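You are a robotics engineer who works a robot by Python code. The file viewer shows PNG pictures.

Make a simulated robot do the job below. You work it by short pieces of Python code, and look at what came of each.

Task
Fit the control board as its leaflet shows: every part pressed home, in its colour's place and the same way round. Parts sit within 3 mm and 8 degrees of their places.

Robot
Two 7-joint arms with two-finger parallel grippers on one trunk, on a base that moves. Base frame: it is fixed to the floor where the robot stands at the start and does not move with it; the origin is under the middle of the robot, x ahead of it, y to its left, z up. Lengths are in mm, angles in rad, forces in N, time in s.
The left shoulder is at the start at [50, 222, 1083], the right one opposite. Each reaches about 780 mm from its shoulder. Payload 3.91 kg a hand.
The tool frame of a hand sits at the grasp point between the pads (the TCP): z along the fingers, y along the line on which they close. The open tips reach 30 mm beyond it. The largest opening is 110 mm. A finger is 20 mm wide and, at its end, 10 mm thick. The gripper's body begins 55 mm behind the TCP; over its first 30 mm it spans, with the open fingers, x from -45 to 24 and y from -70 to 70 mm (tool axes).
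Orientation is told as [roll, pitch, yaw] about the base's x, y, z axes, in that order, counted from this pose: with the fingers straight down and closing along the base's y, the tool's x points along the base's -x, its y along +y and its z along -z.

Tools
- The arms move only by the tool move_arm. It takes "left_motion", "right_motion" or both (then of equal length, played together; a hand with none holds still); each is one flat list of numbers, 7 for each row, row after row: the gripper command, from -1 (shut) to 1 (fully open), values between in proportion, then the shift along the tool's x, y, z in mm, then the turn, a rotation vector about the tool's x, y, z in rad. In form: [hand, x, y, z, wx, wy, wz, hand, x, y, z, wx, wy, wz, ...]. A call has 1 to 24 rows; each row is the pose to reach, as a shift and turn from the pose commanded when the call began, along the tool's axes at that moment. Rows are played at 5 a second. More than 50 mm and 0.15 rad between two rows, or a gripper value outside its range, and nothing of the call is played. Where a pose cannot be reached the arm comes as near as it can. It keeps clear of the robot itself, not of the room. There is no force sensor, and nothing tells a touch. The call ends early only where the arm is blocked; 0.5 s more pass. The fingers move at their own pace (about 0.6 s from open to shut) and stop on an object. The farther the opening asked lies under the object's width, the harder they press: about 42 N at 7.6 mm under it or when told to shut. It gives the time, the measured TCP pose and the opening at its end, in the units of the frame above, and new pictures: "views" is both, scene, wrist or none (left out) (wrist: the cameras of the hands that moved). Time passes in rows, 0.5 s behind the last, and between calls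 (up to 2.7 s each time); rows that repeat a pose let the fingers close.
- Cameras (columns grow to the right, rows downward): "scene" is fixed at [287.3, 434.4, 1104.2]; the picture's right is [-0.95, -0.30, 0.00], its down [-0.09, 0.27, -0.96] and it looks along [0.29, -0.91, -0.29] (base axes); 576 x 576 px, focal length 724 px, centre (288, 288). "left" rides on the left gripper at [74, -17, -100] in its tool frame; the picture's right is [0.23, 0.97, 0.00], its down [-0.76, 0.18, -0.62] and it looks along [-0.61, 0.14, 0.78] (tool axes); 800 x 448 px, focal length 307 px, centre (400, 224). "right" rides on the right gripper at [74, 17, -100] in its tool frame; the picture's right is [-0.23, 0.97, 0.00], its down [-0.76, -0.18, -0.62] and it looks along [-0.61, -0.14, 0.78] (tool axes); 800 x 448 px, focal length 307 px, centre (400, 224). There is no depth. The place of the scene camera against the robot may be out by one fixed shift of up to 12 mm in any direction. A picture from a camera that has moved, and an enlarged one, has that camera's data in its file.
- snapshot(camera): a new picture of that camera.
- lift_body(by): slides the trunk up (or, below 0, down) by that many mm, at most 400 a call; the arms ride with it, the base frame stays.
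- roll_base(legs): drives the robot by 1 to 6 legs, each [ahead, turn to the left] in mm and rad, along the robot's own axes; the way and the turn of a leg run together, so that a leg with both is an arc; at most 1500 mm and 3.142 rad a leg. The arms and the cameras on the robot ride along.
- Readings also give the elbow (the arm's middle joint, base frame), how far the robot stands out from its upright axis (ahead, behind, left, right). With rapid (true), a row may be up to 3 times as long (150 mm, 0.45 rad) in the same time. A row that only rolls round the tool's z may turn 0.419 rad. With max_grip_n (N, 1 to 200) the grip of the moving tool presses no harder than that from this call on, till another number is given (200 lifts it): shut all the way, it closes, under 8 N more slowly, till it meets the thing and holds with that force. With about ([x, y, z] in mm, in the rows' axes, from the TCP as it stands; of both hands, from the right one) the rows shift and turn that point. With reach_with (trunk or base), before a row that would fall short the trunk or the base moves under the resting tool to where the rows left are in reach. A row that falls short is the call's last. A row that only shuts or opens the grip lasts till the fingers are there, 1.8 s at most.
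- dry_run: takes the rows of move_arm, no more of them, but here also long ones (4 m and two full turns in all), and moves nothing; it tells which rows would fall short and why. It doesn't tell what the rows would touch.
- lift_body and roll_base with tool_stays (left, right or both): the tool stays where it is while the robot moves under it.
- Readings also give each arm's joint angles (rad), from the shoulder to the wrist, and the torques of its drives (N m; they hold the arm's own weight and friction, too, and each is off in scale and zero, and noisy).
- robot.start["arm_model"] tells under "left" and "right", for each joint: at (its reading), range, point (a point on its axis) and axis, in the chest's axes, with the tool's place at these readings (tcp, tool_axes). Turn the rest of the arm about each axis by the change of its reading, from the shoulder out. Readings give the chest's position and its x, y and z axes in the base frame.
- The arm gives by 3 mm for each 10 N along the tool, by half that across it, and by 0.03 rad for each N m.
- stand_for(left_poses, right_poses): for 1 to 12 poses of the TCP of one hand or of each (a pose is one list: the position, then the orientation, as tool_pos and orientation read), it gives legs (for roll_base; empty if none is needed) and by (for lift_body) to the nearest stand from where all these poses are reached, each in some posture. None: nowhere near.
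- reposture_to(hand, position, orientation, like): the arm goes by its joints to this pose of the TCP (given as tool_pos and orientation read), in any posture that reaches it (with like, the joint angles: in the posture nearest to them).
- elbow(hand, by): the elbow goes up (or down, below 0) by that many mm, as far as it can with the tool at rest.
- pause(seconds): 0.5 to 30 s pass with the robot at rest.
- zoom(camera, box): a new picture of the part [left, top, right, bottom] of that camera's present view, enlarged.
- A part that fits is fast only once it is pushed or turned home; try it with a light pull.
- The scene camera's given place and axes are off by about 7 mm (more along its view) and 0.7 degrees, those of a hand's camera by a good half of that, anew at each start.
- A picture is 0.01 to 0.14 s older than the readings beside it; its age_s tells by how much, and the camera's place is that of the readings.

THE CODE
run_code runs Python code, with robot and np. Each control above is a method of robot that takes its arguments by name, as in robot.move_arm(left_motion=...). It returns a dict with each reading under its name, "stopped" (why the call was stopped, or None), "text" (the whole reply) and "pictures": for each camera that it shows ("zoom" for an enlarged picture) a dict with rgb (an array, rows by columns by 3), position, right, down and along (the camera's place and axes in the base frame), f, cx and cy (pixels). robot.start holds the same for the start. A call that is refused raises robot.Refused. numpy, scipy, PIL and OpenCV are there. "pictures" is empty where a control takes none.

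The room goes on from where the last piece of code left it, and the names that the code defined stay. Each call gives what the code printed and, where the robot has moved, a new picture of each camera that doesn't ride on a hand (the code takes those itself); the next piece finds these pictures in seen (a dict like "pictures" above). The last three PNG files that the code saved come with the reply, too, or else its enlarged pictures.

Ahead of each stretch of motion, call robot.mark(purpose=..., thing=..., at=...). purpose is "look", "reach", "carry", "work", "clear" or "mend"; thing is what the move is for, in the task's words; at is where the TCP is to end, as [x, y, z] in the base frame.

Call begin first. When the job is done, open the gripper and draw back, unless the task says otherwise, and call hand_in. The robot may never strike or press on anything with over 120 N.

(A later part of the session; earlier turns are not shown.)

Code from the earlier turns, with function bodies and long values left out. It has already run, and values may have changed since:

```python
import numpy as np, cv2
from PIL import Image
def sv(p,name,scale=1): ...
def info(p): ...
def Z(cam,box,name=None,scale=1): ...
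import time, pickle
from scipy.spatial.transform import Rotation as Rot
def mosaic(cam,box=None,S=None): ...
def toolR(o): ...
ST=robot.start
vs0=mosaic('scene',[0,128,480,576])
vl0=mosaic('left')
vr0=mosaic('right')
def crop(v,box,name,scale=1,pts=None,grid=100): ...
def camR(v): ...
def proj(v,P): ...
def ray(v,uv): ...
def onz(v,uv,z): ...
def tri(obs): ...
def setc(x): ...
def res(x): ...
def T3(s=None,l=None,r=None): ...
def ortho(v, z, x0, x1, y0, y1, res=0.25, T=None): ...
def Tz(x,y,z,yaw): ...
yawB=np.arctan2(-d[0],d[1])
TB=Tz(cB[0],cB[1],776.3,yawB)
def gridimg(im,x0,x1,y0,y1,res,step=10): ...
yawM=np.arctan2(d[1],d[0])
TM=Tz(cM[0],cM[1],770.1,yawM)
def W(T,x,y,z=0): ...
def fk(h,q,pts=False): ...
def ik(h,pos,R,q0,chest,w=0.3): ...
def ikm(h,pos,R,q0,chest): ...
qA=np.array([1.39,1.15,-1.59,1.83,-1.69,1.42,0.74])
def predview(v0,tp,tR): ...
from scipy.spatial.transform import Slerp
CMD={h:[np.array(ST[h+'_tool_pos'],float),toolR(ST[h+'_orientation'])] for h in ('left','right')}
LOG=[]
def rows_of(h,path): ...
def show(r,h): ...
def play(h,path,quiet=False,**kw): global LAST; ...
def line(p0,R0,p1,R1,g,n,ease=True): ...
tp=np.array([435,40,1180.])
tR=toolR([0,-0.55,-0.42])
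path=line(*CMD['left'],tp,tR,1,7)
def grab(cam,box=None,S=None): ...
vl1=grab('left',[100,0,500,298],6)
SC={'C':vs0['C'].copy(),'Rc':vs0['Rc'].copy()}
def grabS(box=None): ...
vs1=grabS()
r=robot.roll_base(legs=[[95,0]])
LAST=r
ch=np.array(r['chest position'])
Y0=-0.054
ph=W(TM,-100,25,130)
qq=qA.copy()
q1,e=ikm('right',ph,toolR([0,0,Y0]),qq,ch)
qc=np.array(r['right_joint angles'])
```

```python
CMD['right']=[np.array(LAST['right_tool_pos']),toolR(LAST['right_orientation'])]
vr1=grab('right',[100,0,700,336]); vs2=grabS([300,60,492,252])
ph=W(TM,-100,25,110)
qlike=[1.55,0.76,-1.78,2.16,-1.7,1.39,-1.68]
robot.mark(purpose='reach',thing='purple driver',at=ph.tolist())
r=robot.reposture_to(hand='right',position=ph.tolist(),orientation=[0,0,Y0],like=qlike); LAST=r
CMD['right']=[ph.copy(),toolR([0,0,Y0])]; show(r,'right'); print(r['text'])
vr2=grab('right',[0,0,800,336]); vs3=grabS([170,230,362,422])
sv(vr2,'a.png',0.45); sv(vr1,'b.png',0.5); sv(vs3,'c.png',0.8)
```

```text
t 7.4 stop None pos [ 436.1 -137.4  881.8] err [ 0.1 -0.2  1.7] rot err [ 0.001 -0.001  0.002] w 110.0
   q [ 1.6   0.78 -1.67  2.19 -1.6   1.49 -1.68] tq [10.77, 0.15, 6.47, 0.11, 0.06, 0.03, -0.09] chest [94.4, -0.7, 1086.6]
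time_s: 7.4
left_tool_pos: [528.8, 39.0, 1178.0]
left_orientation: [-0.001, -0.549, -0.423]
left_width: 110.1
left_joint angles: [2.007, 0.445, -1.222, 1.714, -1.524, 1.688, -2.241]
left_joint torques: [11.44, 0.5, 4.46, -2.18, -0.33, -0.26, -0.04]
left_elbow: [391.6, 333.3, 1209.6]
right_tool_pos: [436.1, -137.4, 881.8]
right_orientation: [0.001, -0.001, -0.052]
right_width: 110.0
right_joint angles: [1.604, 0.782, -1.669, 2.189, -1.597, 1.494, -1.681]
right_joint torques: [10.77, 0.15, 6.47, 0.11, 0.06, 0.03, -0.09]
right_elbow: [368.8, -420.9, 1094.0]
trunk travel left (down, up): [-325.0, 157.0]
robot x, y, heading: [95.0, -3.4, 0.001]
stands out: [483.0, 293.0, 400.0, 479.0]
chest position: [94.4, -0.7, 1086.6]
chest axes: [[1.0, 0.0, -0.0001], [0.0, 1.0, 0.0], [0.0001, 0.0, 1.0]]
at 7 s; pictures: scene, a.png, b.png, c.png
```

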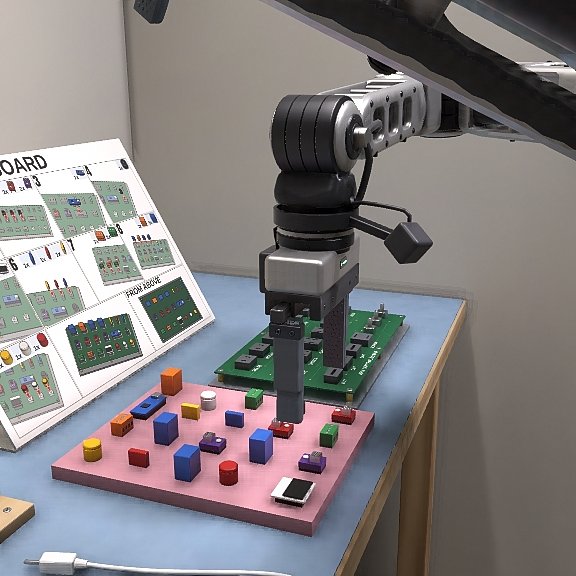

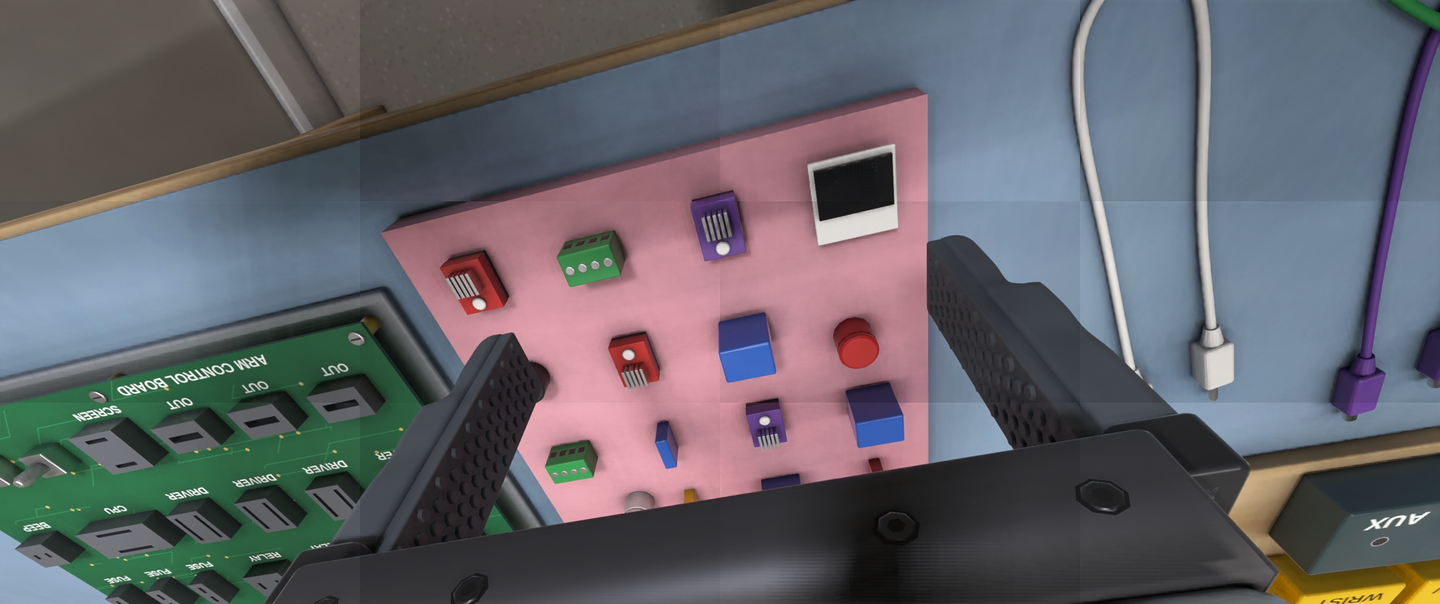

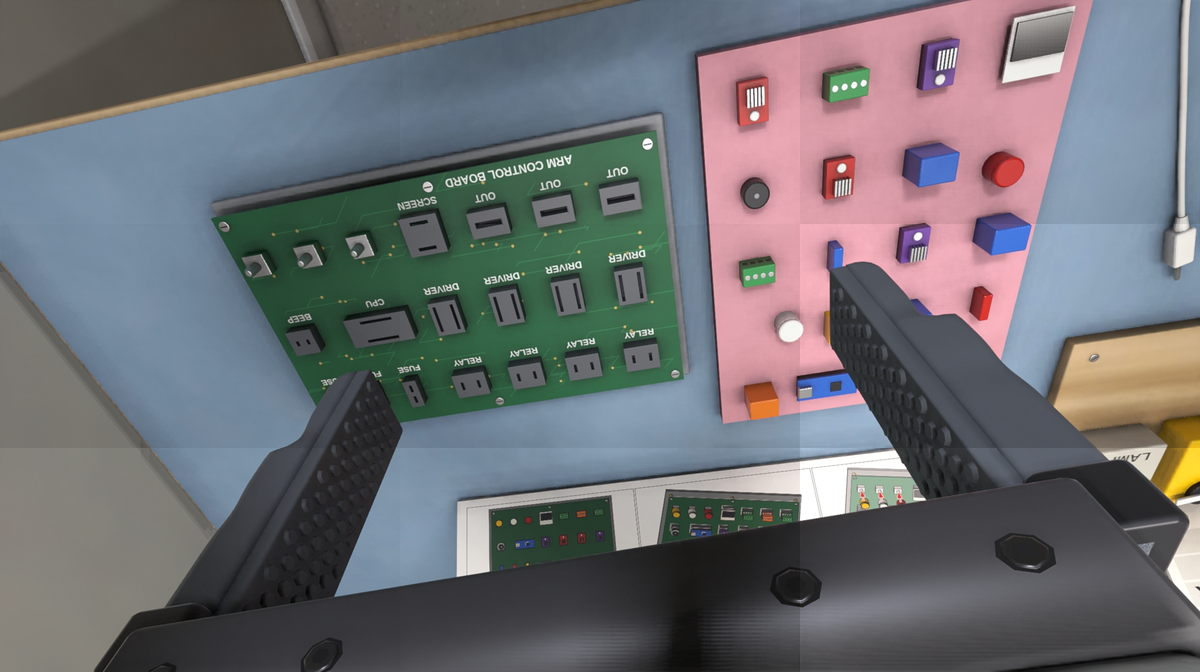

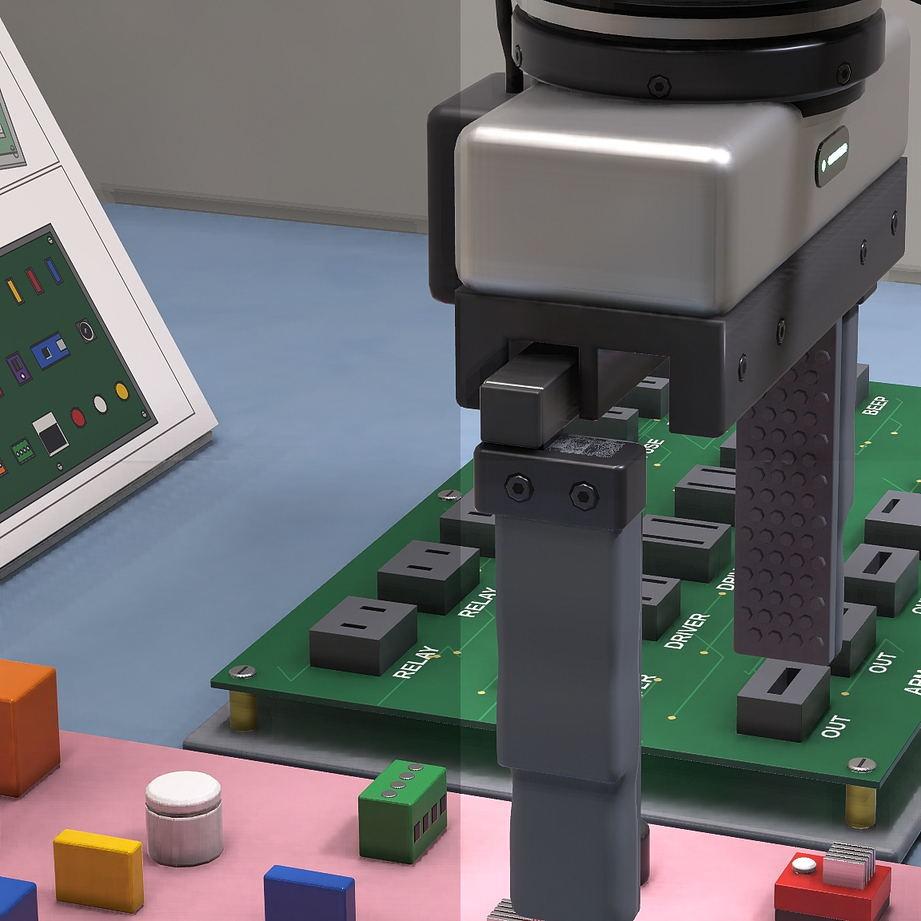

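```python
src=r'''
import numpy as np, cv2
from scipy.spatial.transform import Rotation as Rot
from scipy.optimize import least_squares
from scipy.ndimage import map_coordinates, gaussian_filter1d
from PIL import Image
# prim: (kind, centre, half, tag) ; kinds: box, rect (flat, z=centre), cyl, disc ; tag 'o' = occluder only
def B(x,y,z0,z1,lx,ly,tag=''): return ('box',(x,y,(z0+z1)/2),(lx/2,ly/2,(z1-z0)/2),tag)
def Q(x,y,z,lx,ly): return ('rect',(x,y,z),(lx/2,ly/2,0),'')
def Cy(x,y,z0,z1,r,tag=''): return ('cyl',(x,y,(z0+z1)/2),(r,r,(z1-z0)/2),tag)
def D(x,y,z,r): return ('disc',(x,y,z),(r,r,0),'')
def part_prims(k,p):
    if k=='drv': return [B(0,0,p['d_hb'],p['d_h'],p['d_x'],p['d_y']),B(0,0,0,p['d_hb'],p['d_bx'],p['d_by']),B(p['d_sx'],0,p['d_h'],p['d_sh'],9.6,9.6,'o'),Cy(p['d_px'],0,p['d_h'],p['d_ph'],p['d_pr'],'t')]
    if k=='trm': return [B(0,0,0,p['t_h'],p['t_x'],p['t_y'])]+[D(p['t_sx'],p['t_p']*i,p['t_sh'],p['t_r']) for i in (-1.5,-.5,.5,1.5)]
    if k=='rel': return [B(0,0,0,p['r_h'],p['r_x'],p['r_y'])]
    if k=='fus': return [B(0,0,0,p['f_h'],p['f_x'],p['f_y'])]
    if k=='cpu': return [B(0,0,p['c_hb'],p['c_h'],p['c_x'],p['c_y']),B(0,0,0,p['c_hb'],p['c_bx'],p['c_by']),B(0,p['c_cy'],p['c_h'],p['c_ch'],p['c_c'],p['c_c'],'t'),B(0,p['c_uy'],p['c_h'],p['c_uh'],8.5,9.8,'o')]
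    if k=='scr': return [B(0,0,p['s_hb'],p['s_h'],p['s_x'],p['s_y']),B(0,0,0,p['s_hb'],p['s_bx'],p['s_by']),B(p['s_gx'],0,p['s_h'],p['s_gh'],p['s_glx'],p['s_gly'])]
    if k=='buz': return [Cy(0,0,0,p['b_h'],p['b_r']),D(0,0,p['b_h']+.1,p['b_dr'])]
    if k=='knb': return [Cy(0,0,0,p['k_h'],p['k_r'])]
def sock_prims(k,p):
    h=p['S_h']
    if k=='drv': return [B(0,0,0,h,p['Sd_x'],p['Sd_y'])]+[Q(0,s*p['Sd_p']/2,h,p['Sd_l'],p['Sd_w']) for s in (-1,1)]
    if k=='rel': return [B(0,0,0,h,p['Sr_x'],p['Sr_y'])]+[Q(0,s*p['Sr_p']/2,h,p['Sr_l'],p['Sr_w']) for s in (-1,1)]
    if k=='fus': return [B(0,0,0,h,p['Sf_x'],p['Sf_y'])]+[Q(s*p['Sf_p']/2,0,h,p['Sf_l'],p['Sf_w']) for s in (-1,1)]
    if k=='cpu': return [B(0,0,0,h,p['Sc_x'],p['Sc_y'])]+[Q(s*p['Sc_p']/2,0,h,p['Sc_w'],p['Sc_l']) for s in (-1,1)]
    if k=='scr': return [B(0,0,0,h,p['Ss_x'],p['Ss_y'])]+[Q(s*p['Ss_p']/2,0,h,p['Ss_w'],p['Ss_l']) for s in (-1,1)]
    if k=='buz': return [B(0,0,0,h,p['Sb_x'],p['Sb_y'])]+[Q(0,s*p['Sb_p']/2,h,p['Sb_l'],p['Sb_w']) for s in (-1,1)]
    if k=='trm': return [B(0,0,0,h,p['St_x'],p['St_y']),Q(0,0,h,p['St_w'],p['St_l'])]
    if k=='knb': return [B(0,0,0,p['Sk_h'],p['Sk_x'],p['Sk_x']),Cy(0,0,p['Sk_h'],p['Sk_t'],p['Sk_r'],'s')]
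def hand_prims(w):
    o=[]
    for s in (-1,1):
        o+=[B(0,s*(w/2+5),2,30.5,21.5,11.5,'o'),B(0,s*(w/2+8.5),-55,4,22,18,'o'),B(0,s*(w/2+9),-56,-42,29,22,'o')]
    return o+[B(0,0,-120,-54,51,142,'o'),B(-34,0,-100,-54,24,60,'o')]
def pack(objs):
    K=[];C=[];H=[];R=[];T=[];G=[];N=[]
    for name,Tm,prs in objs:
        for k,c,h,tag in prs: K.append(k);C.append(c);H.append(h);R.append(Tm[:3,:3]);T.append(Tm[:3,3]);G.append(tag);N.append(name)
    return dict(K=K,C=np.array(C,float),H=np.array(H,float),R=np.array(R),T=np.array(T),G=G,N=N)
def world(M,idx,S):
    return np.einsum('nij,nj->ni',M['R'][idx],M['C'][idx]+S*M['H'][idx])+M['T'][idx]
def prj(v,C,R,P):
    q=(P-C)@R.T; z=np.maximum(q[:,2],1e-3)
    return np.stack([v['f']*q[:,0]/z+v['cx'],v['f']*q[:,1]/z+v['cy']],-1)
def samples(M,v,C,R,step=1.0,only=None):
    I=[];S=[];Tg=[]
    for i,k in enumerate(M['K']):
        tag=M['G'][i]
        if tag=='o' or (only is not None and not only(M['N'][i])): continue
        h=M['H'][i]; cl=M['R'][i].T@(C-M['T'][i])-M['C'][i]
        def seg(a,s,L):
            n=max(int((2*L-1.2)/step),1); t=((np.arange(n)+.5)/n*2-1)*max(L-0.6,0.05)/L
            ss=np.tile(np.array(s,float),(n,1)); ss[:,a]=t; tg=np.zeros((n,3)); tg[:,a]=1
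            I.append(np.full(n,i));S.append(ss);Tg.append(tg)
        def circ(z,keep=None):
            n=max(int(2*np.pi*h[0]/step),8); t=np.arange(n)*2*np.pi/n
            ss=np.stack([np.cos(t),np.sin(t),np.full(n,z)],1); tg=np.stack([-np.sin(t),np.cos(t),0*t],1)
            if keep is not None:
                m=(ss[:,:2]@cl[:2])>h[0]*2; ss=ss[m];tg=tg[m]
            I.append(np.full(len(ss),i));S.append(ss);Tg.append(tg)
        if k=='box':
            for a in range(3):
                b,c=[j for j in range(3) if j!=a]
                if h[a]<0.9: continue
                for sb in (-1,1):
                    for sc in (-1,1):
                        if sb*cl[b]>h[b] or sc*cl[c]>h[c]:
                            s=[0,0,0]; s[b]=sb; s[c]=sc
                            if tag=='t' and s[2]!=1: continue
                            seg(a,s,h[a])
        elif k=='rect':
            for a in (0,1):
                for sb in (-1,1):
                    s=[0,0,0]; s[1-a]=sb; seg(a,s,h[a])
        elif k=='disc': circ(0)
        elif k=='cyl':
            if tag!='s': circ(1)
            if tag!='t':
                circ(-1,1)
                d=np.hypot(*cl[:2])
                if d>h[0]*1.5:
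                    a0=np.arctan2(cl[1],cl[0]); da=np.arccos(h[0]/d)
                    for sg in (-1,1): seg(2,[np.cos(a0+sg*da),np.sin(a0+sg*da),0],h[2])
    I=np.concatenate(I);S=np.concatenate(S);Tg=np.concatenate(Tg)
    P=world(M,I,S); Tw=np.einsum('nij,nj->ni',M['R'][I],Tg)
    uv=prj(v,C,R,P); tv=prj(v,C,R,P+0.05*Tw)-uv; tl=np.linalg.norm(tv,axis=1); 
    dep=(P-C)@R[2]; Hh,Ww=v['rgb'].shape[:2]
    ok=(dep>10)&(uv[:,0]>20)&(uv[:,0]<Ww-20)&(uv[:,1]>20)&(uv[:,1]<Hh-20)&(tl>0.05*0.2*v['f']/np.maximum(dep,1))
    I,S,P,uv,tv,tl,dep=[a[ok] for a in (I,S,P,uv,tv,tl,dep)]
    vis=np.ones(len(I),bool)
    for j,k in enumerate(M['K']):
        if k not in ('box','cyl'): continue
        o=(P-M['T'][j])@M['R'][j]-M['C'][j]; d=(C-P)@M['R'][j]
        same=np.array([n==M['N'][j] for n in M['N']])[I]
        mg=np.where(same,-0.08,0.35)[:,None]*np.array([1,1,1.]); h=M['H'][j]+mg
        d=np.where(np.abs(d)<1e-9,1e-9,d)
        t1=(-h-o)/d; t2=(h-o)/d; lo=np.minimum(t1,t2); hi=np.maximum(t1,t2)
        if k=='box': tn=lo.max(1); tf=hi.min(1)
        else:
            a=(d[:,:2]**2).sum(1); b=(o[:,:2]*d[:,:2]).sum(1); c=(o[:,:2]**2).sum(1)-h[:,0]**2; disc=b*b-a*c; sq=np.sqrt(np.maximum(disc,0))
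            tn=np.maximum((-b-sq)/a,lo[:,2]); tf=np.where(disc>0,np.minimum((-b+sq)/a,hi[:,2]),-1)
        L=np.linalg.norm(d,axis=1)
        vis&=~((tn<tf)&(tf*L>np.where(same,0.05,1.2))&(tn<1)&(I!=j))
    tv=tv/tl[:,None]
    return dict(I=I[vis],S=S[vis],uv=uv[vis],n=np.stack([-tv[vis,1],tv[vis,0]],1),ppm=(v['f']/dep)[vis])
def measure(v,sm,rad,minc=1.2):
    # rad in mm
    if len(sm['I'])==0: sm['m']=sm['uv']; sm['w']=np.zeros(0); return sm
    if 'g' not in v: v['g']=[np.ascontiguousarray(np.sqrt(v['rgb'][...,c].astype(np.float32)*255)) for c in range(3)]
    rp=np.maximum(rad*sm['ppm'],2.0); Rm=int(np.ceil(min(rp.max(),60)))+4
    t=np.arange(-Rm,Rm+.1,0.5); n=sm['n']; tg=np.stack([n[:,1],-n[:,0]],1)
    G=0
    for c in range(3):
        pr=0
        for k in (-2,-1,0,1,2):
            X=(sm['uv'][:,None,:]+t[None,:,None]*n[:,None,:]+k*tg[:,None,:]-0.5).astype(np.float32)
            pr=pr+cv2.remap(v['g'][c],X[...,0],X[...,1],cv2.INTER_LINEAR,borderMode=cv2.BORDER_REPLICATE)/5
        G=G+(gaussian_filter1d(pr,2.0,axis=1,order=1)*2)**2
    G=np.sqrt(G/3)
    pk=np.zeros_like(G,bool); pk[:,1:-1]=(G[:,1:-1]>=G[:,:-2])&(G[:,1:-1]>G[:,2:])
    sc=np.where(pk&(np.abs(t)[None]<=rp[:,None])&(G>minc),np.sqrt(G)*np.exp(-1.0*(t[None]/rp[:,None])**2),0)
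    j=sc.argmax(1); a=np.arange(len(j)); ok=sc[a,j]>0; j=np.clip(j,1,len(t)-2)
    den=G[a,j-1]-2*G[a,j]+G[a,j+1]; off=t[j]+0.5*np.where(np.abs(den)>1e-9,0.5*(G[a,j-1]-G[a,j+1])/np.where(np.abs(den)>1e-9,den,1),0)
    sm=dict(sm); sm['m']=sm['uv']+off[:,None]*n; sm['w']=np.minimum(G[a,j]/6,1)**0.5
    return {k:x[ok] for k,x in sm.items()}
def resid(M,v,C,R,sm):
    # residual in mm
    if len(sm['I'])==0: return np.zeros(0)
    return ((prj(v,C,R,world(M,sm['I'],sm['S']))-sm['m'])*sm['n']).sum(1)/sm['ppm']
def gn(fun,x,it=4,eps=None):
    # fun -> (edge residuals/ sigma (robust), weights, prior residuals)
    x=x.copy()
    for k in range(it):
        r,w,pr=fun(x); f0=np.r_[r,pr]
        if k==0 or it>6:
            J=np.empty((len(f0),len(x)))
            for i in range(len(x)):
                e=1e-4; xx=x.copy(); xx[i]+=e; r2,_,p2=fun(xx); J[:,i]=(np.r_[r2,p2]-f0)/e
        W=np.r_[w*w/(1+r*r/2),np.ones(len(pr))]
        A=(J*W[:,None]).T@J; dx=-np.linalg.solve(A+1e-9*np.eye(len(x)),J.T@(W*f0)); x+=dx
    return x,np.linalg.inv(A+1e-9*np.eye(len(x)))
def overlay(v,M,C,R,name,box=None,scale=1,step=0.5,only=None,rot=False,pad=40):
    sm=samples(M,v,C,R,step,only); uv=sm['uv']; Hh,Ww=v['rgb'].shape[:2]
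    if box is None: box=[max(uv[:,0].min()-pad,0),max(uv[:,1].min()-pad,0),min(uv[:,0].max()+pad,Ww),min(uv[:,1].max()+pad,Hh)]
    l,t,r,b=[int(a) for a in box]; l=max(l,0); t=max(t,0)
    if scale is None: scale=min(1400/(r-l),1000/(b-t))
    im=cv2.resize(v['rgb'][t:b,l:r],None,fx=scale,fy=scale,interpolation=cv2.INTER_CUBIC).copy()
    for q in uv: cv2.circle(im,(int(((q[0]-l)*scale-.5)*16),int(((q[1]-t)*scale-.5)*16)),12,(0,255,255),-1,cv2.LINE_AA,4)
    if rot: im=im[::-1,::-1]
    if name: Image.fromarray(im).save(name)
    return im
'''
open('ef.py','w').write(src); exec(src)
PR=dict(d_x=21,d_y=16,d_bx=20.5,d_by=15.5,d_hb=2.7,d_h=9,d_sx=2.5,d_sh=15,d_px=-6,d_ph=10.5,d_pr=2.4,
 t_x=12.5,t_y=20.5,t_h=15,t_sx=1,t_p=5,t_sh=15.2,t_r=1.7,r_x=15.5,r_y=20.5,r_h=24.5,f_x=18.3,f_y=5.5,f_h=15,
 c_x=18.5,c_y=44,c_bx=17.5,c_by=42,c_hb=6,c_h=8,c_cy=5,c_ch=9,c_c=7.5,c_uy=-16.5,c_uh=11.5,
 s_x=30,s_y=30,s_bx=22,s_by=22,s_hb=5,s_h=6.6,s_gx=-3.5,s_gh=8.5,s_glx=17.5,s_gly=27,b_h=12,b_r=7.5,b_dr=1.5,k_h=16.5,k_r=8.2,
 S_h=10,Sd_x=24,Sd_y=19,Sd_p=12,Sd_l=18.5,Sd_w=2.1,Sr_x=19,Sr_y=24,Sr_p=12,Sr_l=6.3,Sr_w=2.1,Sf_x=22,Sf_y=10,Sf_p=9.3,Sf_l=5.5,Sf_w=2.1,
 Sc_x=21,Sc_y=44,Sc_p=14,Sc_l=22.5,Sc_w=2.1,Ss_x=24,Ss_y=24,Ss_p=16,Ss_l=11.5,Ss_w=2.1,Sb_x=18,Sb_y=18,Sb_p=7.6,Sb_l=3.5,Sb_w=2.1,St_x=16,St_y=24,St_w=3.5,St_l=16.5,Sk_h=9,Sk_x=14,Sk_t=21,Sk_r=2.7,
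 B_x=171,B_y=282,B_cx=0,B_cy=0,M_x=252.8,M_y=206.6,M_h=14)
SOCK={'rel1':(56.2,112.7),'rel2':(56.2,70.4),'rel3':(56.2,28.1),'rel4':(56.2,-14.2),'fus1':(56.2,-58.3),'fus2':(56.2,-88.5),'fus3':(56.2,-118.7),
'drv1':(2.1,112.7),'drv2':(2.1,70.4),'drv3':(2.1,28.1),'drv4':(2.1,-14.2),'cpu':(2.1,-62.3),'buz':(2.1,-118.3),
'trm1':(-54.1,114.9),'trm2':(-54.1,73.7),'trm3':(-54.1,32.4),'scr':(-54.1,-10),'knb1':(-54.3,-51),'knb2':(-54.3,-86),'knb3':(-54.3,-120.5)}
g=50.3
# parts are named after the socket they go to
PART={'drv4':(-2*g,g/2,np.pi),'drv3':(-2*g,-1.5*g,np.pi),'drv2':(-g,-g/2,0),'drv1':(0,g/2,0),'cpu':(2*g,-g/2,0),'buz':(-g,-1.5*g,0),'scr':(-2*g,1.5*g,0),
'fus1':(g,-g/2,0),'fus2':(g,1.5*g,0),'fus3':(0,-g/2,0),'trm1':(0,-1.5*g,0),'trm2':(2*g,g/2,0),'trm3':(-2*g,-g/2,0),
'rel1':(0,1.5*g,0),'rel2':(2*g,-1.5*g,0),'rel3':(g,g/2,0),'rel4':(-g,g/2,0),'knb1':(-38,71,0),'knb2':(44.5,-55,0),'knb3':(98.5,78.3,0)}
for n,(x,y) in SOCK.items(): PR['S.'+n+'.x']=x; PR['S.'+n+'.y']=y
for n,(x,y,a) in PART.items(): PR['P.'+n+'.x']=x; PR['P.'+n+'.y']=y; PR['P.'+n+'.a']=a
PR.update(bx=TB[0,3],by=TB[1,3],bz=TB[2,3],ba=yawB,mx=TM[0,3],my=TM[1,3],mz=TM[2,3],ma=yawM)
def Tz(x,y,z,a):
    c,s=np.cos(a),np.sin(a); return np.array([[c,-s,0,x],[s,c,0,y],[0,0,1,z],[0,0,0,1.]])
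def TBo(p): return Tz(p['bx'],p['by'],p['bz'],p['ba'])
def TMa(p): return Tz(p['mx'],p['my'],p['mz'],p['ma'])
def Tsock(n,p=None):
    p=p or PR; return TBo(p)@Tz(p['S.'+n+'.x'],p['S.'+n+'.y'],0,0)
def Tpart(n,p=None):
    p=p or PR; return TMa(p)@Tz(p['P.'+n+'.x'],p['P.'+n+'.y'],0,p['P.'+n+'.a'])
def Tseat(n,p=None):
    p=p or PR; return Tsock(n,p)@Tz(0,0,p['Sk_h'] if n[:3]=='knb' else p['S_h'],0)
def Tof(pos,R):
    T=np.eye(4); T[:3,:3]=R; T[:3,3]=pos; return T
STATE={n:'mat' for n in PART}
def objs(p,state,hands=()):
    o=[('board',TBo(p),[Q(p['B_cx'],p['B_cy'],0,p['B_x'],p['B_y'])]),('mat',TMa(p),[Q(0,0,0,p['M_x'],p['M_y'])])]
    for n in SOCK: o.append(('S.'+n,Tsock(n,p),sock_prims(n[:3],p)))
    for n,s in state.items():
        if isinstance(s,np.ndarray): o.append(('H.'+n,s,part_prims(n[:3],p)))
        elif s=='mat': o.append(('P.'+n,Tpart(n,p),part_prims(n[:3],p)))
        elif s=='seat': o.append(('F.'+n,Tseat(n,p),part_prims(n[:3],p)))
    for T,w in hands: o.append(('hand',T,hand_prims(w)))
    return o
vl0['w']=110; vr0['w']=110
def handof(v): return [(Tof(v['tp'],v['tR']),v['w'])] if 'tp' in v else v.get('hands',[])
M=pack(objs(PR,STATE))
overlay(vs1,M,vs1['C'],vs1['Rc'],'a.png',[250,2100,2300,3250],0.75)
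overlay(vs1,M,vs1['C'],vs1['Rc'],'b.png',[1250,1750,2500,2400],1.2)
v=predview(vr0,vr1['tp'],vr1['tR']); vr1['C']=v['C']; vr1['Rc']=v['Rc']
v=predview(vr0,vr2['tp'],vr2['tR']); vr2['C']=v['C']; vr2['Rc']=v['Rc']
M=pack(objs(PR,STATE,handof(vr2)))
_=overlay(vr2,M,vr2['C'],vr2['Rc'],'c.png',None,0.7)
```

```text
at 7 s; pictures: a.png, b.png, c.png
```

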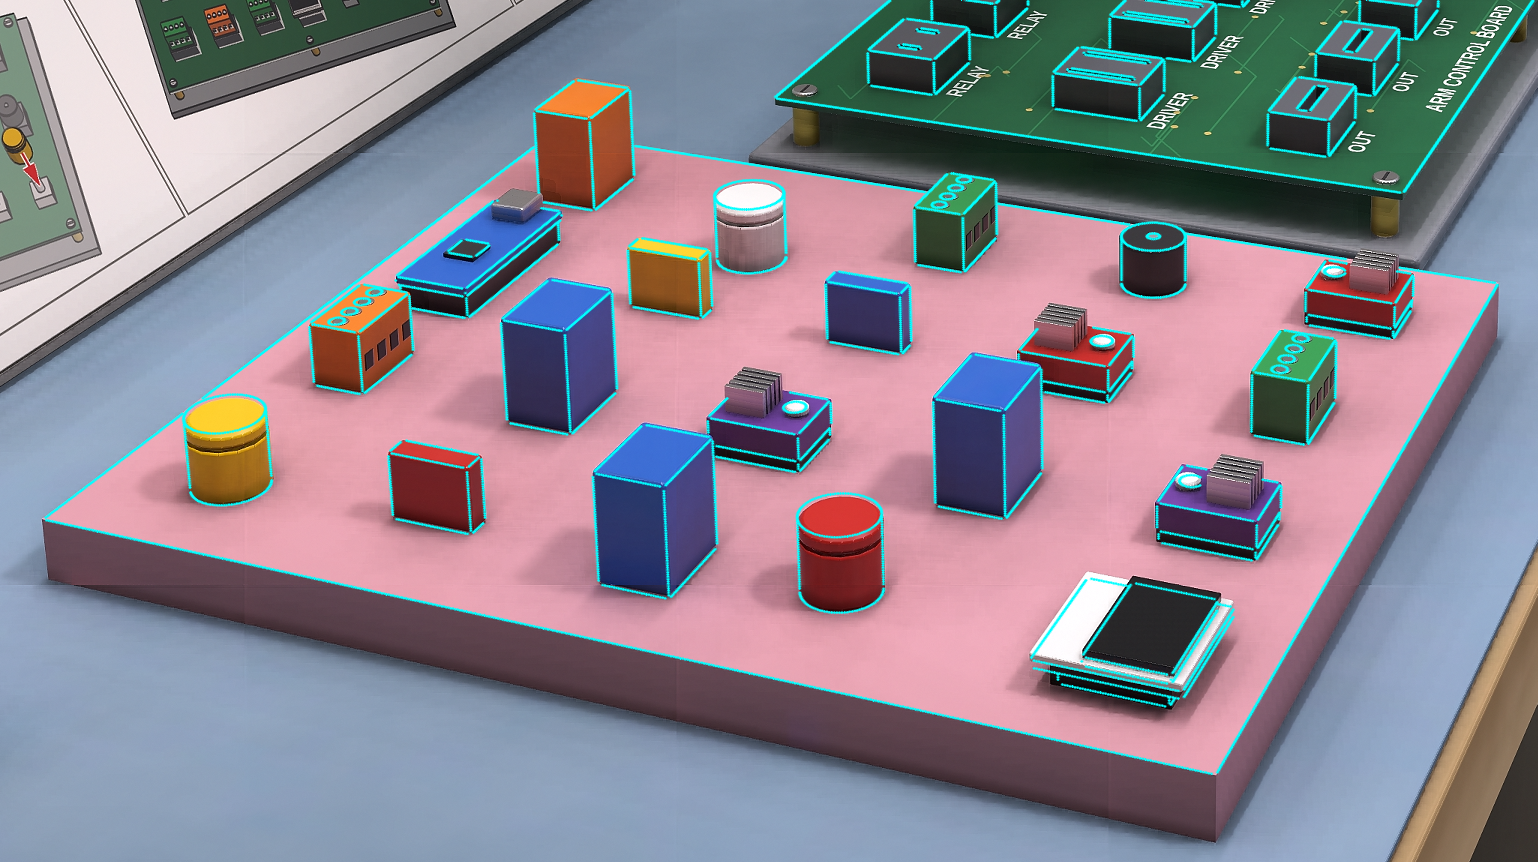

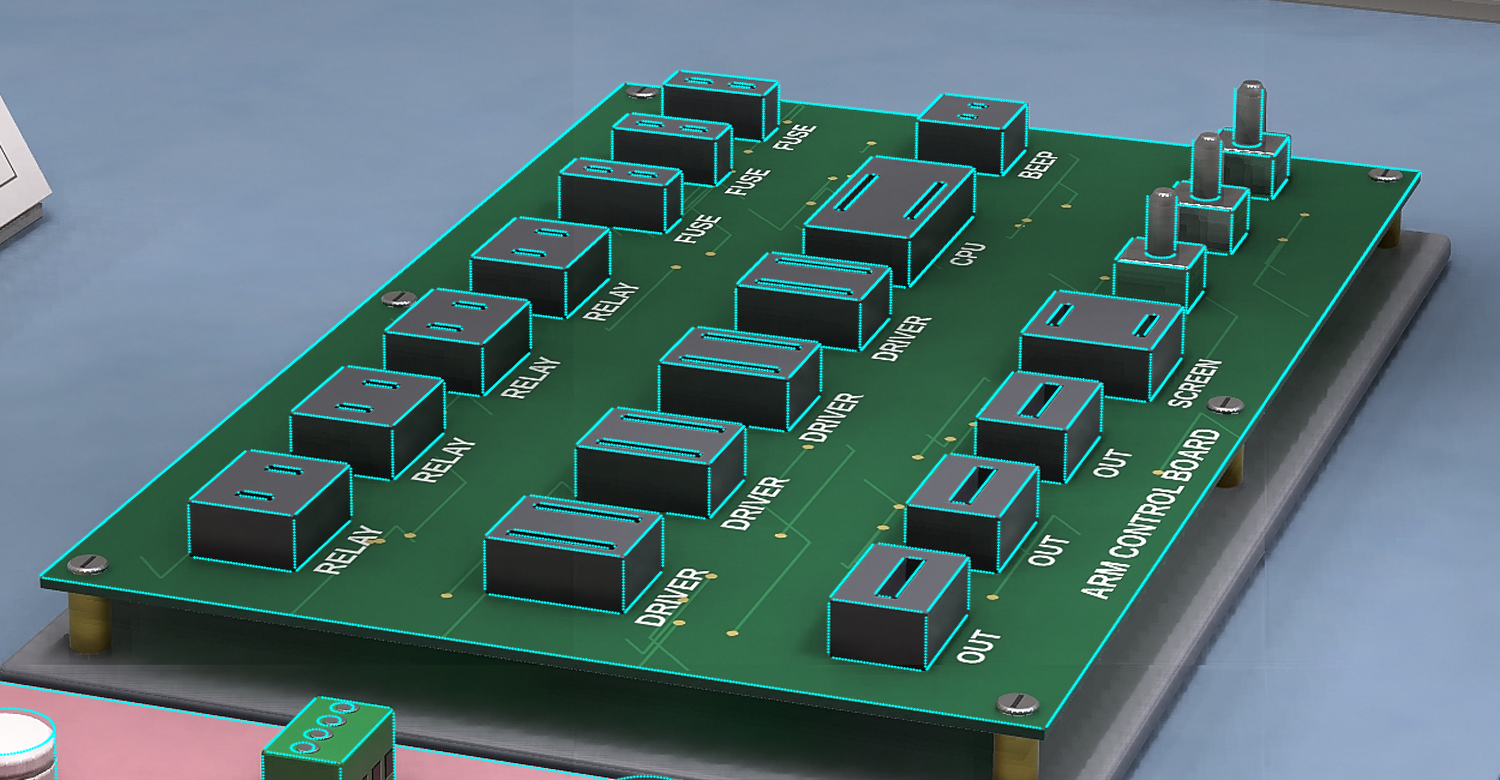

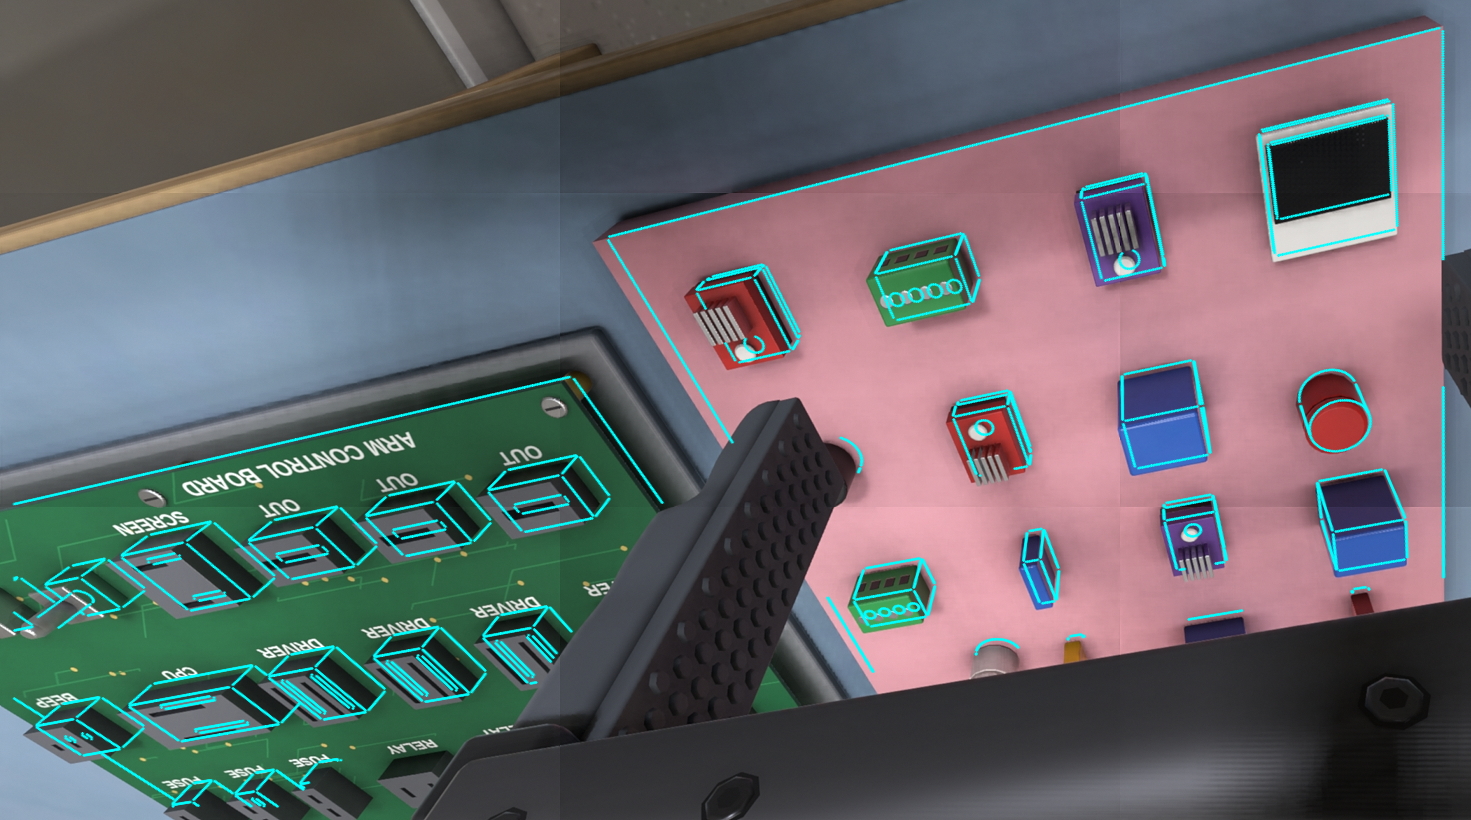

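```python
def pert(C,R,x): return C+x[:3],R@Rot.from_rotvec(x[3:6]*0.01).as_matrix()
def fitcam(v,state=None,rads=(5,4,3,2,1.2,0.7,0.5),only=None,p=None,sig=(3,0.5),verbose=True):
    M=pack(objs(p or PR,state or v.get('state',STATE),handof(v))); C0,R0=v['C'].copy(),v['Rc'].copy(); x=np.zeros(6)
    for rad in rads:
        C,R=pert(C0,R0,x); sm=measure(v,samples(M,v,C,R,1.5 if rad>1 else 0.8,only),rad); s=max(rad/5,0.1)
        x,cov=gn(lambda x:(resid(M,v,*pert(C0,R0,x),sm)/s,sm['w'],np.r_[x[:3]/sig[0],x[3:]/sig[1]]),x,5)
    v['C'],v['Rc']=pert(C0,R0,x); r=resid(M,v,v['C'],v['Rc'],sm)
    if verbose: print('cam fit',x.round(2),'n',len(r),'med',np.median(np.abs(r)).round(3))
    return x
PR.update(s_hb=6,s_h=7.6,s_gh=9.3)
vs1['hands']=[]
VW=[vs1,vl0,vr0,vr1,vr2]
for v in VW: v['state']=dict(STATE); fitcam(v)
def joint(VW,keys,rads=(1.0,0.7,0.5),extra=None,step=1.2):
    global PR
    for rad in rads:
        SM=[]
        for v in VW:
            M=pack(objs(PR,v['state'],handof(v))); SM.append(measure(v,samples(M,v,v['C'],v['Rc'],step),rad))
        k0=np.array([PR[k] for k in keys]); sc=np.array([0.01 if k[-1]=='a' else 1 for k in keys]); nk=len(keys); s=max(rad/5,0.1)
        w=np.concatenate([sm['w'] for sm in SM])
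        def fun(x):
            p=dict(PR); p.update(zip(keys,k0+x[:nk]*sc)); r=[]; cache={}
            for i,(v,sm) in enumerate(zip(VW,SM)):
                key=repr(v['state'])
                if key not in cache: cache[key]=pack(objs(p,v['state']))
                r.append(resid(cache[key],v,*pert(v['C'],v['Rc'],x[nk+6*i:nk+6*i+6]),sm)/s)
            pr=np.r_[x[:nk]/1.0,x[nk:]/5]
            if extra: pr=np.r_[pr,extra(p)]
            return np.concatenate(r),w,pr
        x,cov=gn(fun,np.zeros(nk+6*len(VW)),5)
        PR.update(zip(keys,k0+x[:nk]*sc))
        for i,v in enumerate(VW): v['C'],v['Rc']=pert(v['C'],v['Rc'],x[nk+6*i:nk+6*i+6])
        print(rad,len(w),np.median(np.abs(fun(x)[0]*s)).round(3))
keys=[k for k in PR if k not in('bx','by','bz','ba','B_cx','B_cy','M_h','d_sx','d_sh','c_uy','c_uh','Sk_t') and not (k.startswith(('P.knb','P.buz')) and k.endswith('.a'))]
t=time.time(); joint(VW,keys,extra=lambda p:np.array([(p['S.drv1.y']-p['S.drv4.y']-126.9)/0.01])); print(time.time()-t)
print({k:round(float(x),3 if k[-1]=='a' else 2) for k,x in PR.items()})
```

```text
cam fit [ 0.26 -0.12 -0.31  0.06 -0.07 -0.02] n 9575 med 0.111
cam fit [ 0.78  1.11 -0.26  0.24 -0.21  0.06] n 5379 med 0.112
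cam fit [-0.   -0.34  0.53 -0.08 -0.03 -0.08] n 7761 med 0.179
cam fit [ 1.83 -0.43 -0.81 -0.01 -0.17  0.08] n 8455 med 0.151
cam fit [ 0.47  1.28 -3.82  0.03  0.19  0.19] n 5660 med 0.124
1.0 25015 0.146
0.7 25172 0.061
0.5 25221 0.056
7.212419033050537
{'d_x': 21.44, 'd_y': 16.37, 'd_bx': 20.98, 'd_by': 15.81, 'd_hb': 3.04, 'd_h': 8.96, 'd_sx': 2.5, 'd_sh': 15.0, 'd_px': -6.56, 'd_ph': 10.6, 'd_pr': 2.59, 't_x': 12.72, 't_y': 20.63, 't_h': 14.83, 't_sx': -0.1, 't_p': 5.04, 't_sh': 15.31, 't_r': 1.65, 'r_x': 15.34, 'r_y': 20.68, 'r_h': 24.82, 'f_x': 18.45, 'f_y': 5.54, 'f_h': 14.82, 'c_x': 18.83, 'c_y': 43.99, 'c_bx': 16.92, 'c_by': 42.16, 'c_hb': 6.52, 'c_h': 7.88, 'c_cy': 5.91, 'c_ch': 9.09, 'c_c': 8.14, 'c_uy': -16.5, 'c_uh': 11.5, 's_x': 30.25, 's_y': 30.09, 's_bx': 23.72, 's_by': 23.16, 's_hb': 6.74, 's_h': 7.67, 's_gx': -3.87, 's_gh': 9.8, 's_glx': 17.72, 's_gly': 26.95, 'b_h': 11.88, 'b_r': 7.78, 'b_dr': 1.44, 'k_h': 15.18, 'k_r': 8.32, 'S_h': 9.78, 'Sd_x': 24.11, 'Sd_y': 19.12, 'Sd_p': 12.09, 'Sd_l': 18.5, 'Sd_w': 1.95, 'Sr_x': 19.09, 'Sr_y': 24.15, 'Sr_p': 12.07, 'Sr_l': 6.39, 'Sr_w': 1.9, 'Sf_x': 22.0, 'Sf_y': 10.08, 'Sf_p': 9.5, 'Sf_l': 5.61, 'Sf_w': 1.86, 'Sc_x': 21.23, 'Sc_y': 44.29, 'Sc_p': 14.07, 'Sc_l': 22.42, 'Sc_w': 1.82, 'Ss_x': 24.19, 'Ss_y': 24.15, 'Ss_p': 16.09, 'Ss_l': 11.35, 'Ss_w': 1.93, 'Sb_x': 18.0, 'Sb_y': 18.13, 'Sb_p': 7.64, 'Sb_l': 3.72, 'Sb_w': 1.79, 'St_x': 16.03, 'St_y': 24.07, 'St_w': 3.5, 'St_l': 16.45, 'Sk_h': 8.47, 'Sk_x': 13.88, 'Sk_t': 21.0, 'Sk_r': 2.93, 'B_x': 171.26, 'B_y': 281.85, 'B_cx': 0.0, 'B_cy': 0.0, 'M_x': 253.96, 'M_y': 207.64, 'M_h': 14.0, 'S.rel1.x': 56.52, 'S.rel1.y': 112.73, 'S.rel2.x': 56.54, 'S.rel2.y': 70.43, 'S.rel3.x': 56.55, 'S.rel3.y': 28.14, 'S.rel4.x': 56.6, 'S.rel4.y': -14.16, 'S.fus1.x': 56.59, 'S.fus1.y':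 -58.49, 'S.fus2.x': 56.62, 'S.fus2.y': -88.72, 'S.fus3.x': 56.59, 'S.fus3.y': -118.93, 'S.drv1.x': 2.09, 'S.drv1.y': 112.71, 'S.drv2.x': 2.12, 'S.drv2.y': 70.41, 'S.drv3.x': 2.15, 'S.drv3.y': 28.11, 'S.drv4.x': 2.18, 'S.drv4.y': -14.19, 'S.cpu.x': 2.23, 'S.cpu.y': -62.54, 'S.buz.x': 2.18, 'S.buz.y': -118.92, 'S.trm1.x': -54.34, 'S.trm1.y': 114.68, 'S.trm2.x': -54.32, 'S.trm2.y': 73.42, 'S.trm3.x': -54.29, 'S.trm3.y': 32.14, 'S.scr.x': -54.23, 'S.scr.y': -10.17, 'S.knb1.x': -54.24, 'S.knb1.y': -52.51, 'S.knb2.x': -54.22, 'S.knb2.y': -87.76, 'S.knb3.x': -54.2, 'S.knb3.y': -123.04, 'P.drv4.x': -100.75, 'P.drv4.y': 25.22, 'P.drv4.a': 3.143, 'P.drv3.x': -100.76, 'P.drv3.y': -75.54, 'P.drv3.a': 3.145, 'P.drv2.x': -50.38, 'P.drv2.y': -25.15, 'P.drv2.a': 0.003, 'P.drv1.x': -0.01, 'P.drv1.y': 25.23, 'P.drv1.a': 0.004, 'P.cpu.x': 100.5, 'P.cpu.y': -25.17, 'P.cpu.a': 0.002, 'P.buz.x': -50.31, 'P.buz.y': -75.53, 'P.buz.a': 0.0, 'P.scr.x': -100.79, 'P.scr.y': 75.55, 'P.scr.a': 0.002, 'P.fus1.x': 50.44, 'P.fus1.y': -25.19, 'P.fus1.a': 0.009, 'P.fus2.x': 50.43, 'P.fus2.y': 75.59, 'P.fus2.a': 0.01, 'P.fus3.x': 0.03, 'P.fus3.y': -25.17, 'P.fus3.a': 0.007, 'P.trm1.x': -0.02, 'P.trm1.y': -75.56, 'P.trm1.a': 0.009, 'P.trm2.x': 100.73, 'P.trm2.y': 25.24, 'P.trm2.a': 0.008, 'P.trm3.x': -100.74, 'P.trm3.y': -25.17, 'P.trm3.a': 0.002, 'P.rel1.x': 0.06, 'P.rel1.y': 75.52, 'P.rel1.a': 0.001, 'P.rel2.x': 100.73, 'P.rel2.y': -75.59, 'P.rel2.a': 0.007, 'P.rel3.x': 50.44, 'P.rel3.y': 25.19, 'P.rel3.a': -0.002, 'P.rel4.x': -50.32, 'P.rel4.y': 25.22, 'P.rel4.a': -0.007, 'P.knb1.x': -38.26, 'P.knb1.y': 71.03, 'P.knb1.a': 0.0, 'P.knb2.x': 44.3, 'P.knb2.y': -54.58, 'P.knb2.a': 0.0, 'P.knb3.x': 98.52, 'P.knb3.y': 78.63, 'P.knb3.a': 0.0, 'bx': 509.94, 'by': -438.49, 'bz': 776.3, 'ba': -0.053, 'mx': 534.52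, 'my': -167.6, 'mz': 770.03, 'ma': -0.053}
at 7 s; pictures: none, as the robot has not moved
```

```python
k=1/1.0072; c0=np.array([480,-200,775.])
for key in PR:
    if key[-1]=='a' and (key in('ba','ma') or key.endswith('.a')): continue
    if key in('bx','mx'): PR[key]=c0[0]+(PR[key]-c0[0])*k
    elif key in('by','my'): PR[key]=c0[1]+(PR[key]-c0[1])*k
    elif key in('bz','mz'): PR[key]=c0[2]+(PR[key]-c0[2])*k
    else: PR[key]*=k
for v in VW: v['C']=c0+(v['C']-c0)*k
SC={'C':vs1['C'].copy(),'Rc':vs1['Rc'].copy()}
for v in (vs0,vs2,vs3): v.update(SC)
for v in (vr0,vr1,vr2,vl0):
    print((v['C']-v['position']).round(2),Rot.from_matrix(v['Rc'].T@camR(v)).as_rotvec().round(4),(v['tR'].T@(v['C']-v['tp'])).round(2),(v['tR'].T@(v['position']-v['tp'])).round(2))
print(SC['C']-vs1['position'])
FP=dict(pw=20,pt=3,pz=30,po=0)
def pad_prims(w,f):
    return [B(0,s*(w/2+f['po']+f['pt']/2),-40,f['pz'],f['pw'],f['pt']) for s in (-1,1)]+[B(0,s*(w/2+7),-40,29.5,19,6,'o') for s in (-1,1)]+[B(0,s*(w/2+9),-56,-42,29,22,'o') for s in (-1,1)]+[B(0,0,-120,-54,51,142,'o')]
M=pack([('pad',Tof(vr2['tp'],vr2['tR']),pad_prims(110,FP))])
a=overlay(vr2,M,vr2['C'],vr2['Rc'],'a.png',[780,450,2500,1300],0.85)
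vs3=grabS([220,300,412,492])
a=overlay(vs3,M,vs3['C'],vs3['Rc'],'b.png',[200,0,900,850],1.3)
```

```text
[-0.64 -0.68 -2.1 ] [ 0.0051  0.0062 -0.0005] [ 75.06  16.05 -98.99] [  74.42   16.72 -101.09]
[-1.79 -1.04 -2.51] [0.0049 0.0067 0.0007] [ 74.28  15.83 -98.18] [  72.48   16.87 -100.69]
[-1.13 -0.56 -1.56] [ 0.0046  0.0037 -0.0007] [ 75.09  16.55 -97.09] [ 73.99  17.17 -98.66]
[ 2.    0.02 -3.69] [0.002  0.0018 0.0041] [ 73.6  -16.68 -96.33] [  75.6   -16.7  -100.02]
[ -6.92634707 -10.54874861  10.49657738]
at 7 s; pictures: a.png, b.png
```

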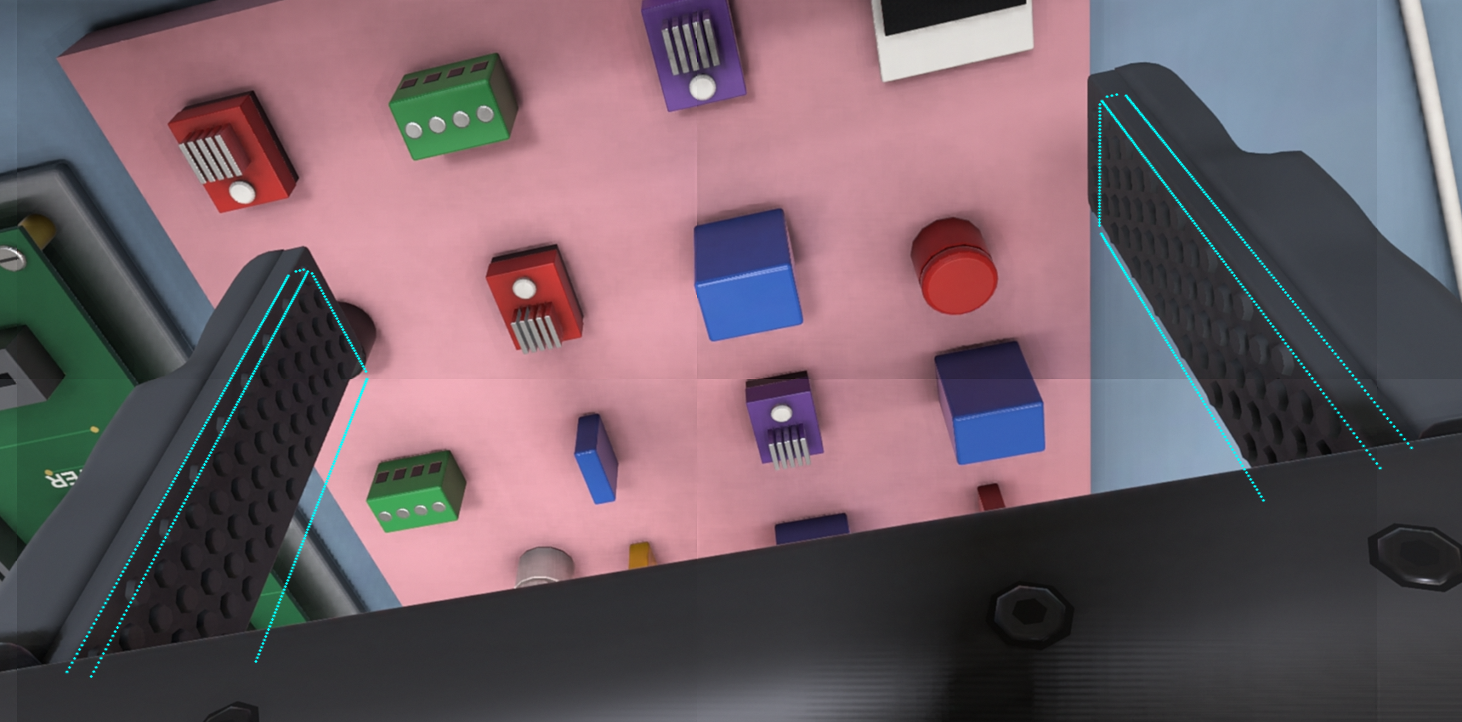

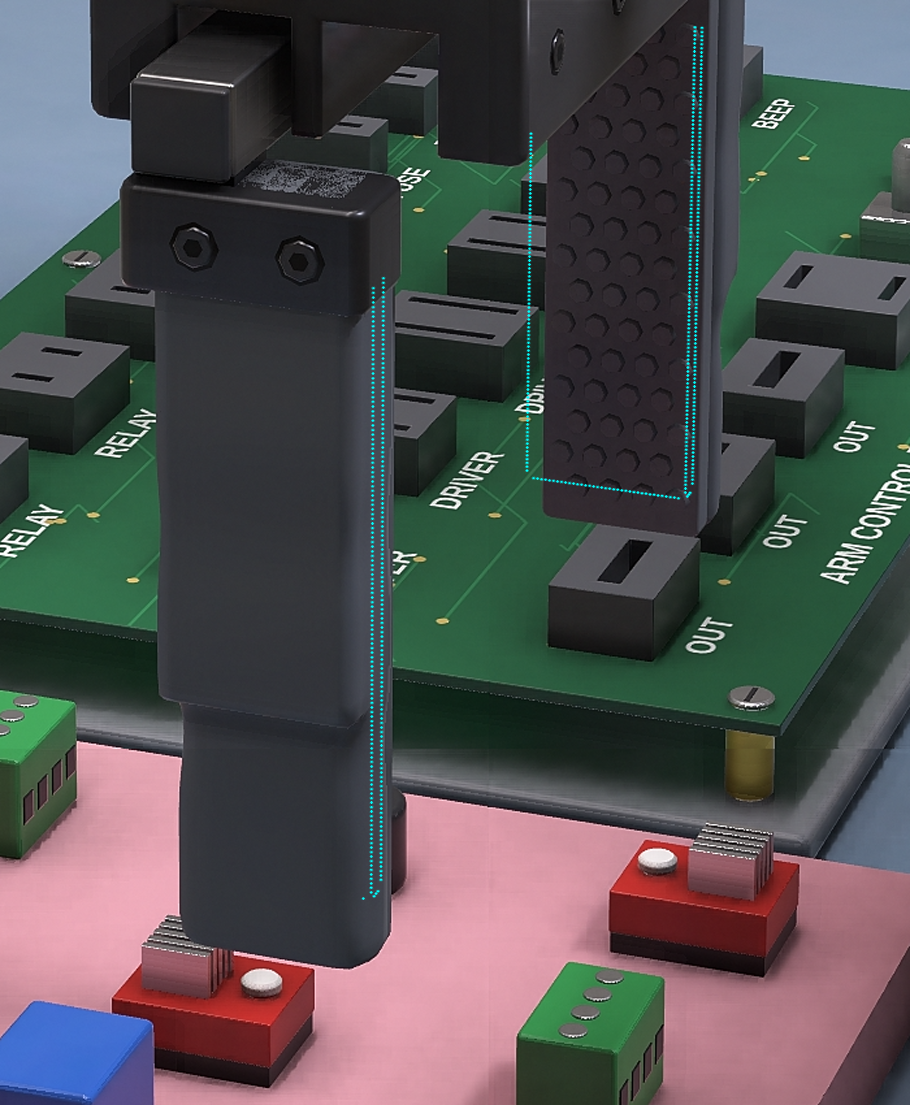

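```python
def padM(T,w,f): return pack([('pad',T,pad_prims(w,f))])
x=np.array([-1.7,0,-4.5,0,0,0,0,0,0.]); 
def unp(x):
    T=Tof(vr2['tp']+x[:3],Rot.from_rotvec(x[3:6]*0.01).as_matrix()@vr2['tR']); f=dict(FP); f['pw']+=x[6]; f['pt']+=x[7]; f['po']+=x[8]; return T,f
for rad in (2,1.2,0.8,0.5):
    T,f=unp(x); M=padM(T,110,f); SM=[measure(v,samples(M,v,v['C'],v['Rc'],0.6),rad,0.6) for v in (vr2,vs3)]; s=max(rad/5,.1)
    def fun(x):
        M=padM(unp(x)[0],110,unp(x)[1]); return np.concatenate([resid(M,v,v['C'],v['Rc'],sm) for v,sm in zip((vr2,vs3),SM)])/s,np.concatenate([sm['w'] for sm in SM])*0.3,np.r_[x[:3]/10,x[3:6]/0.15,x[6:]/0.5]
    x,cov=gn(fun,x,5); print(x.round(2),np.sqrt(np.diag(cov)).round(2))
T,f=unp(x); M=padM(T,110,f)
a=overlay(vr2,M,vr2['C'],vr2['Rc'],'a.png',[780,450,2500,1300],0.85,step=1.5)
a=overlay(vs3,M,vs3['C'],vs3['Rc'],'b.png',[200,0,900,850],1.3,step=1.5)
print('cam in tool',T[:3,:3].T@(vr2['C']-T[:3,3]))
```

```text
[-1.64 -0.69 -5.19  0.05 -0.01  0.16 -0.26  0.35  0.57] [0.1  0.1  0.27 0.13 0.14 0.11 0.16 0.17 0.12]
[-1.51 -0.73 -5.32  0.07 -0.02  0.06 -0.36  0.46  0.71] [0.06 0.06 0.17 0.11 0.12 0.08 0.1  0.11 0.07]
[-1.46 -0.73 -5.35  0.07 -0.03  0.   -0.39  0.52  0.74] [0.04 0.04 0.12 0.09 0.1  0.06 0.07 0.07 0.05]
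[-1.44 -0.71 -5.37  0.06 -0.05 -0.04 -0.41  0.55  0.74] [0.03 0.03 0.08 0.07 0.07 0.04 0.05 0.05 0.03]
cam in tool [  73.64943262   17.37086641 -102.48443469]
at 7 s; pictures: a.png, b.png
```

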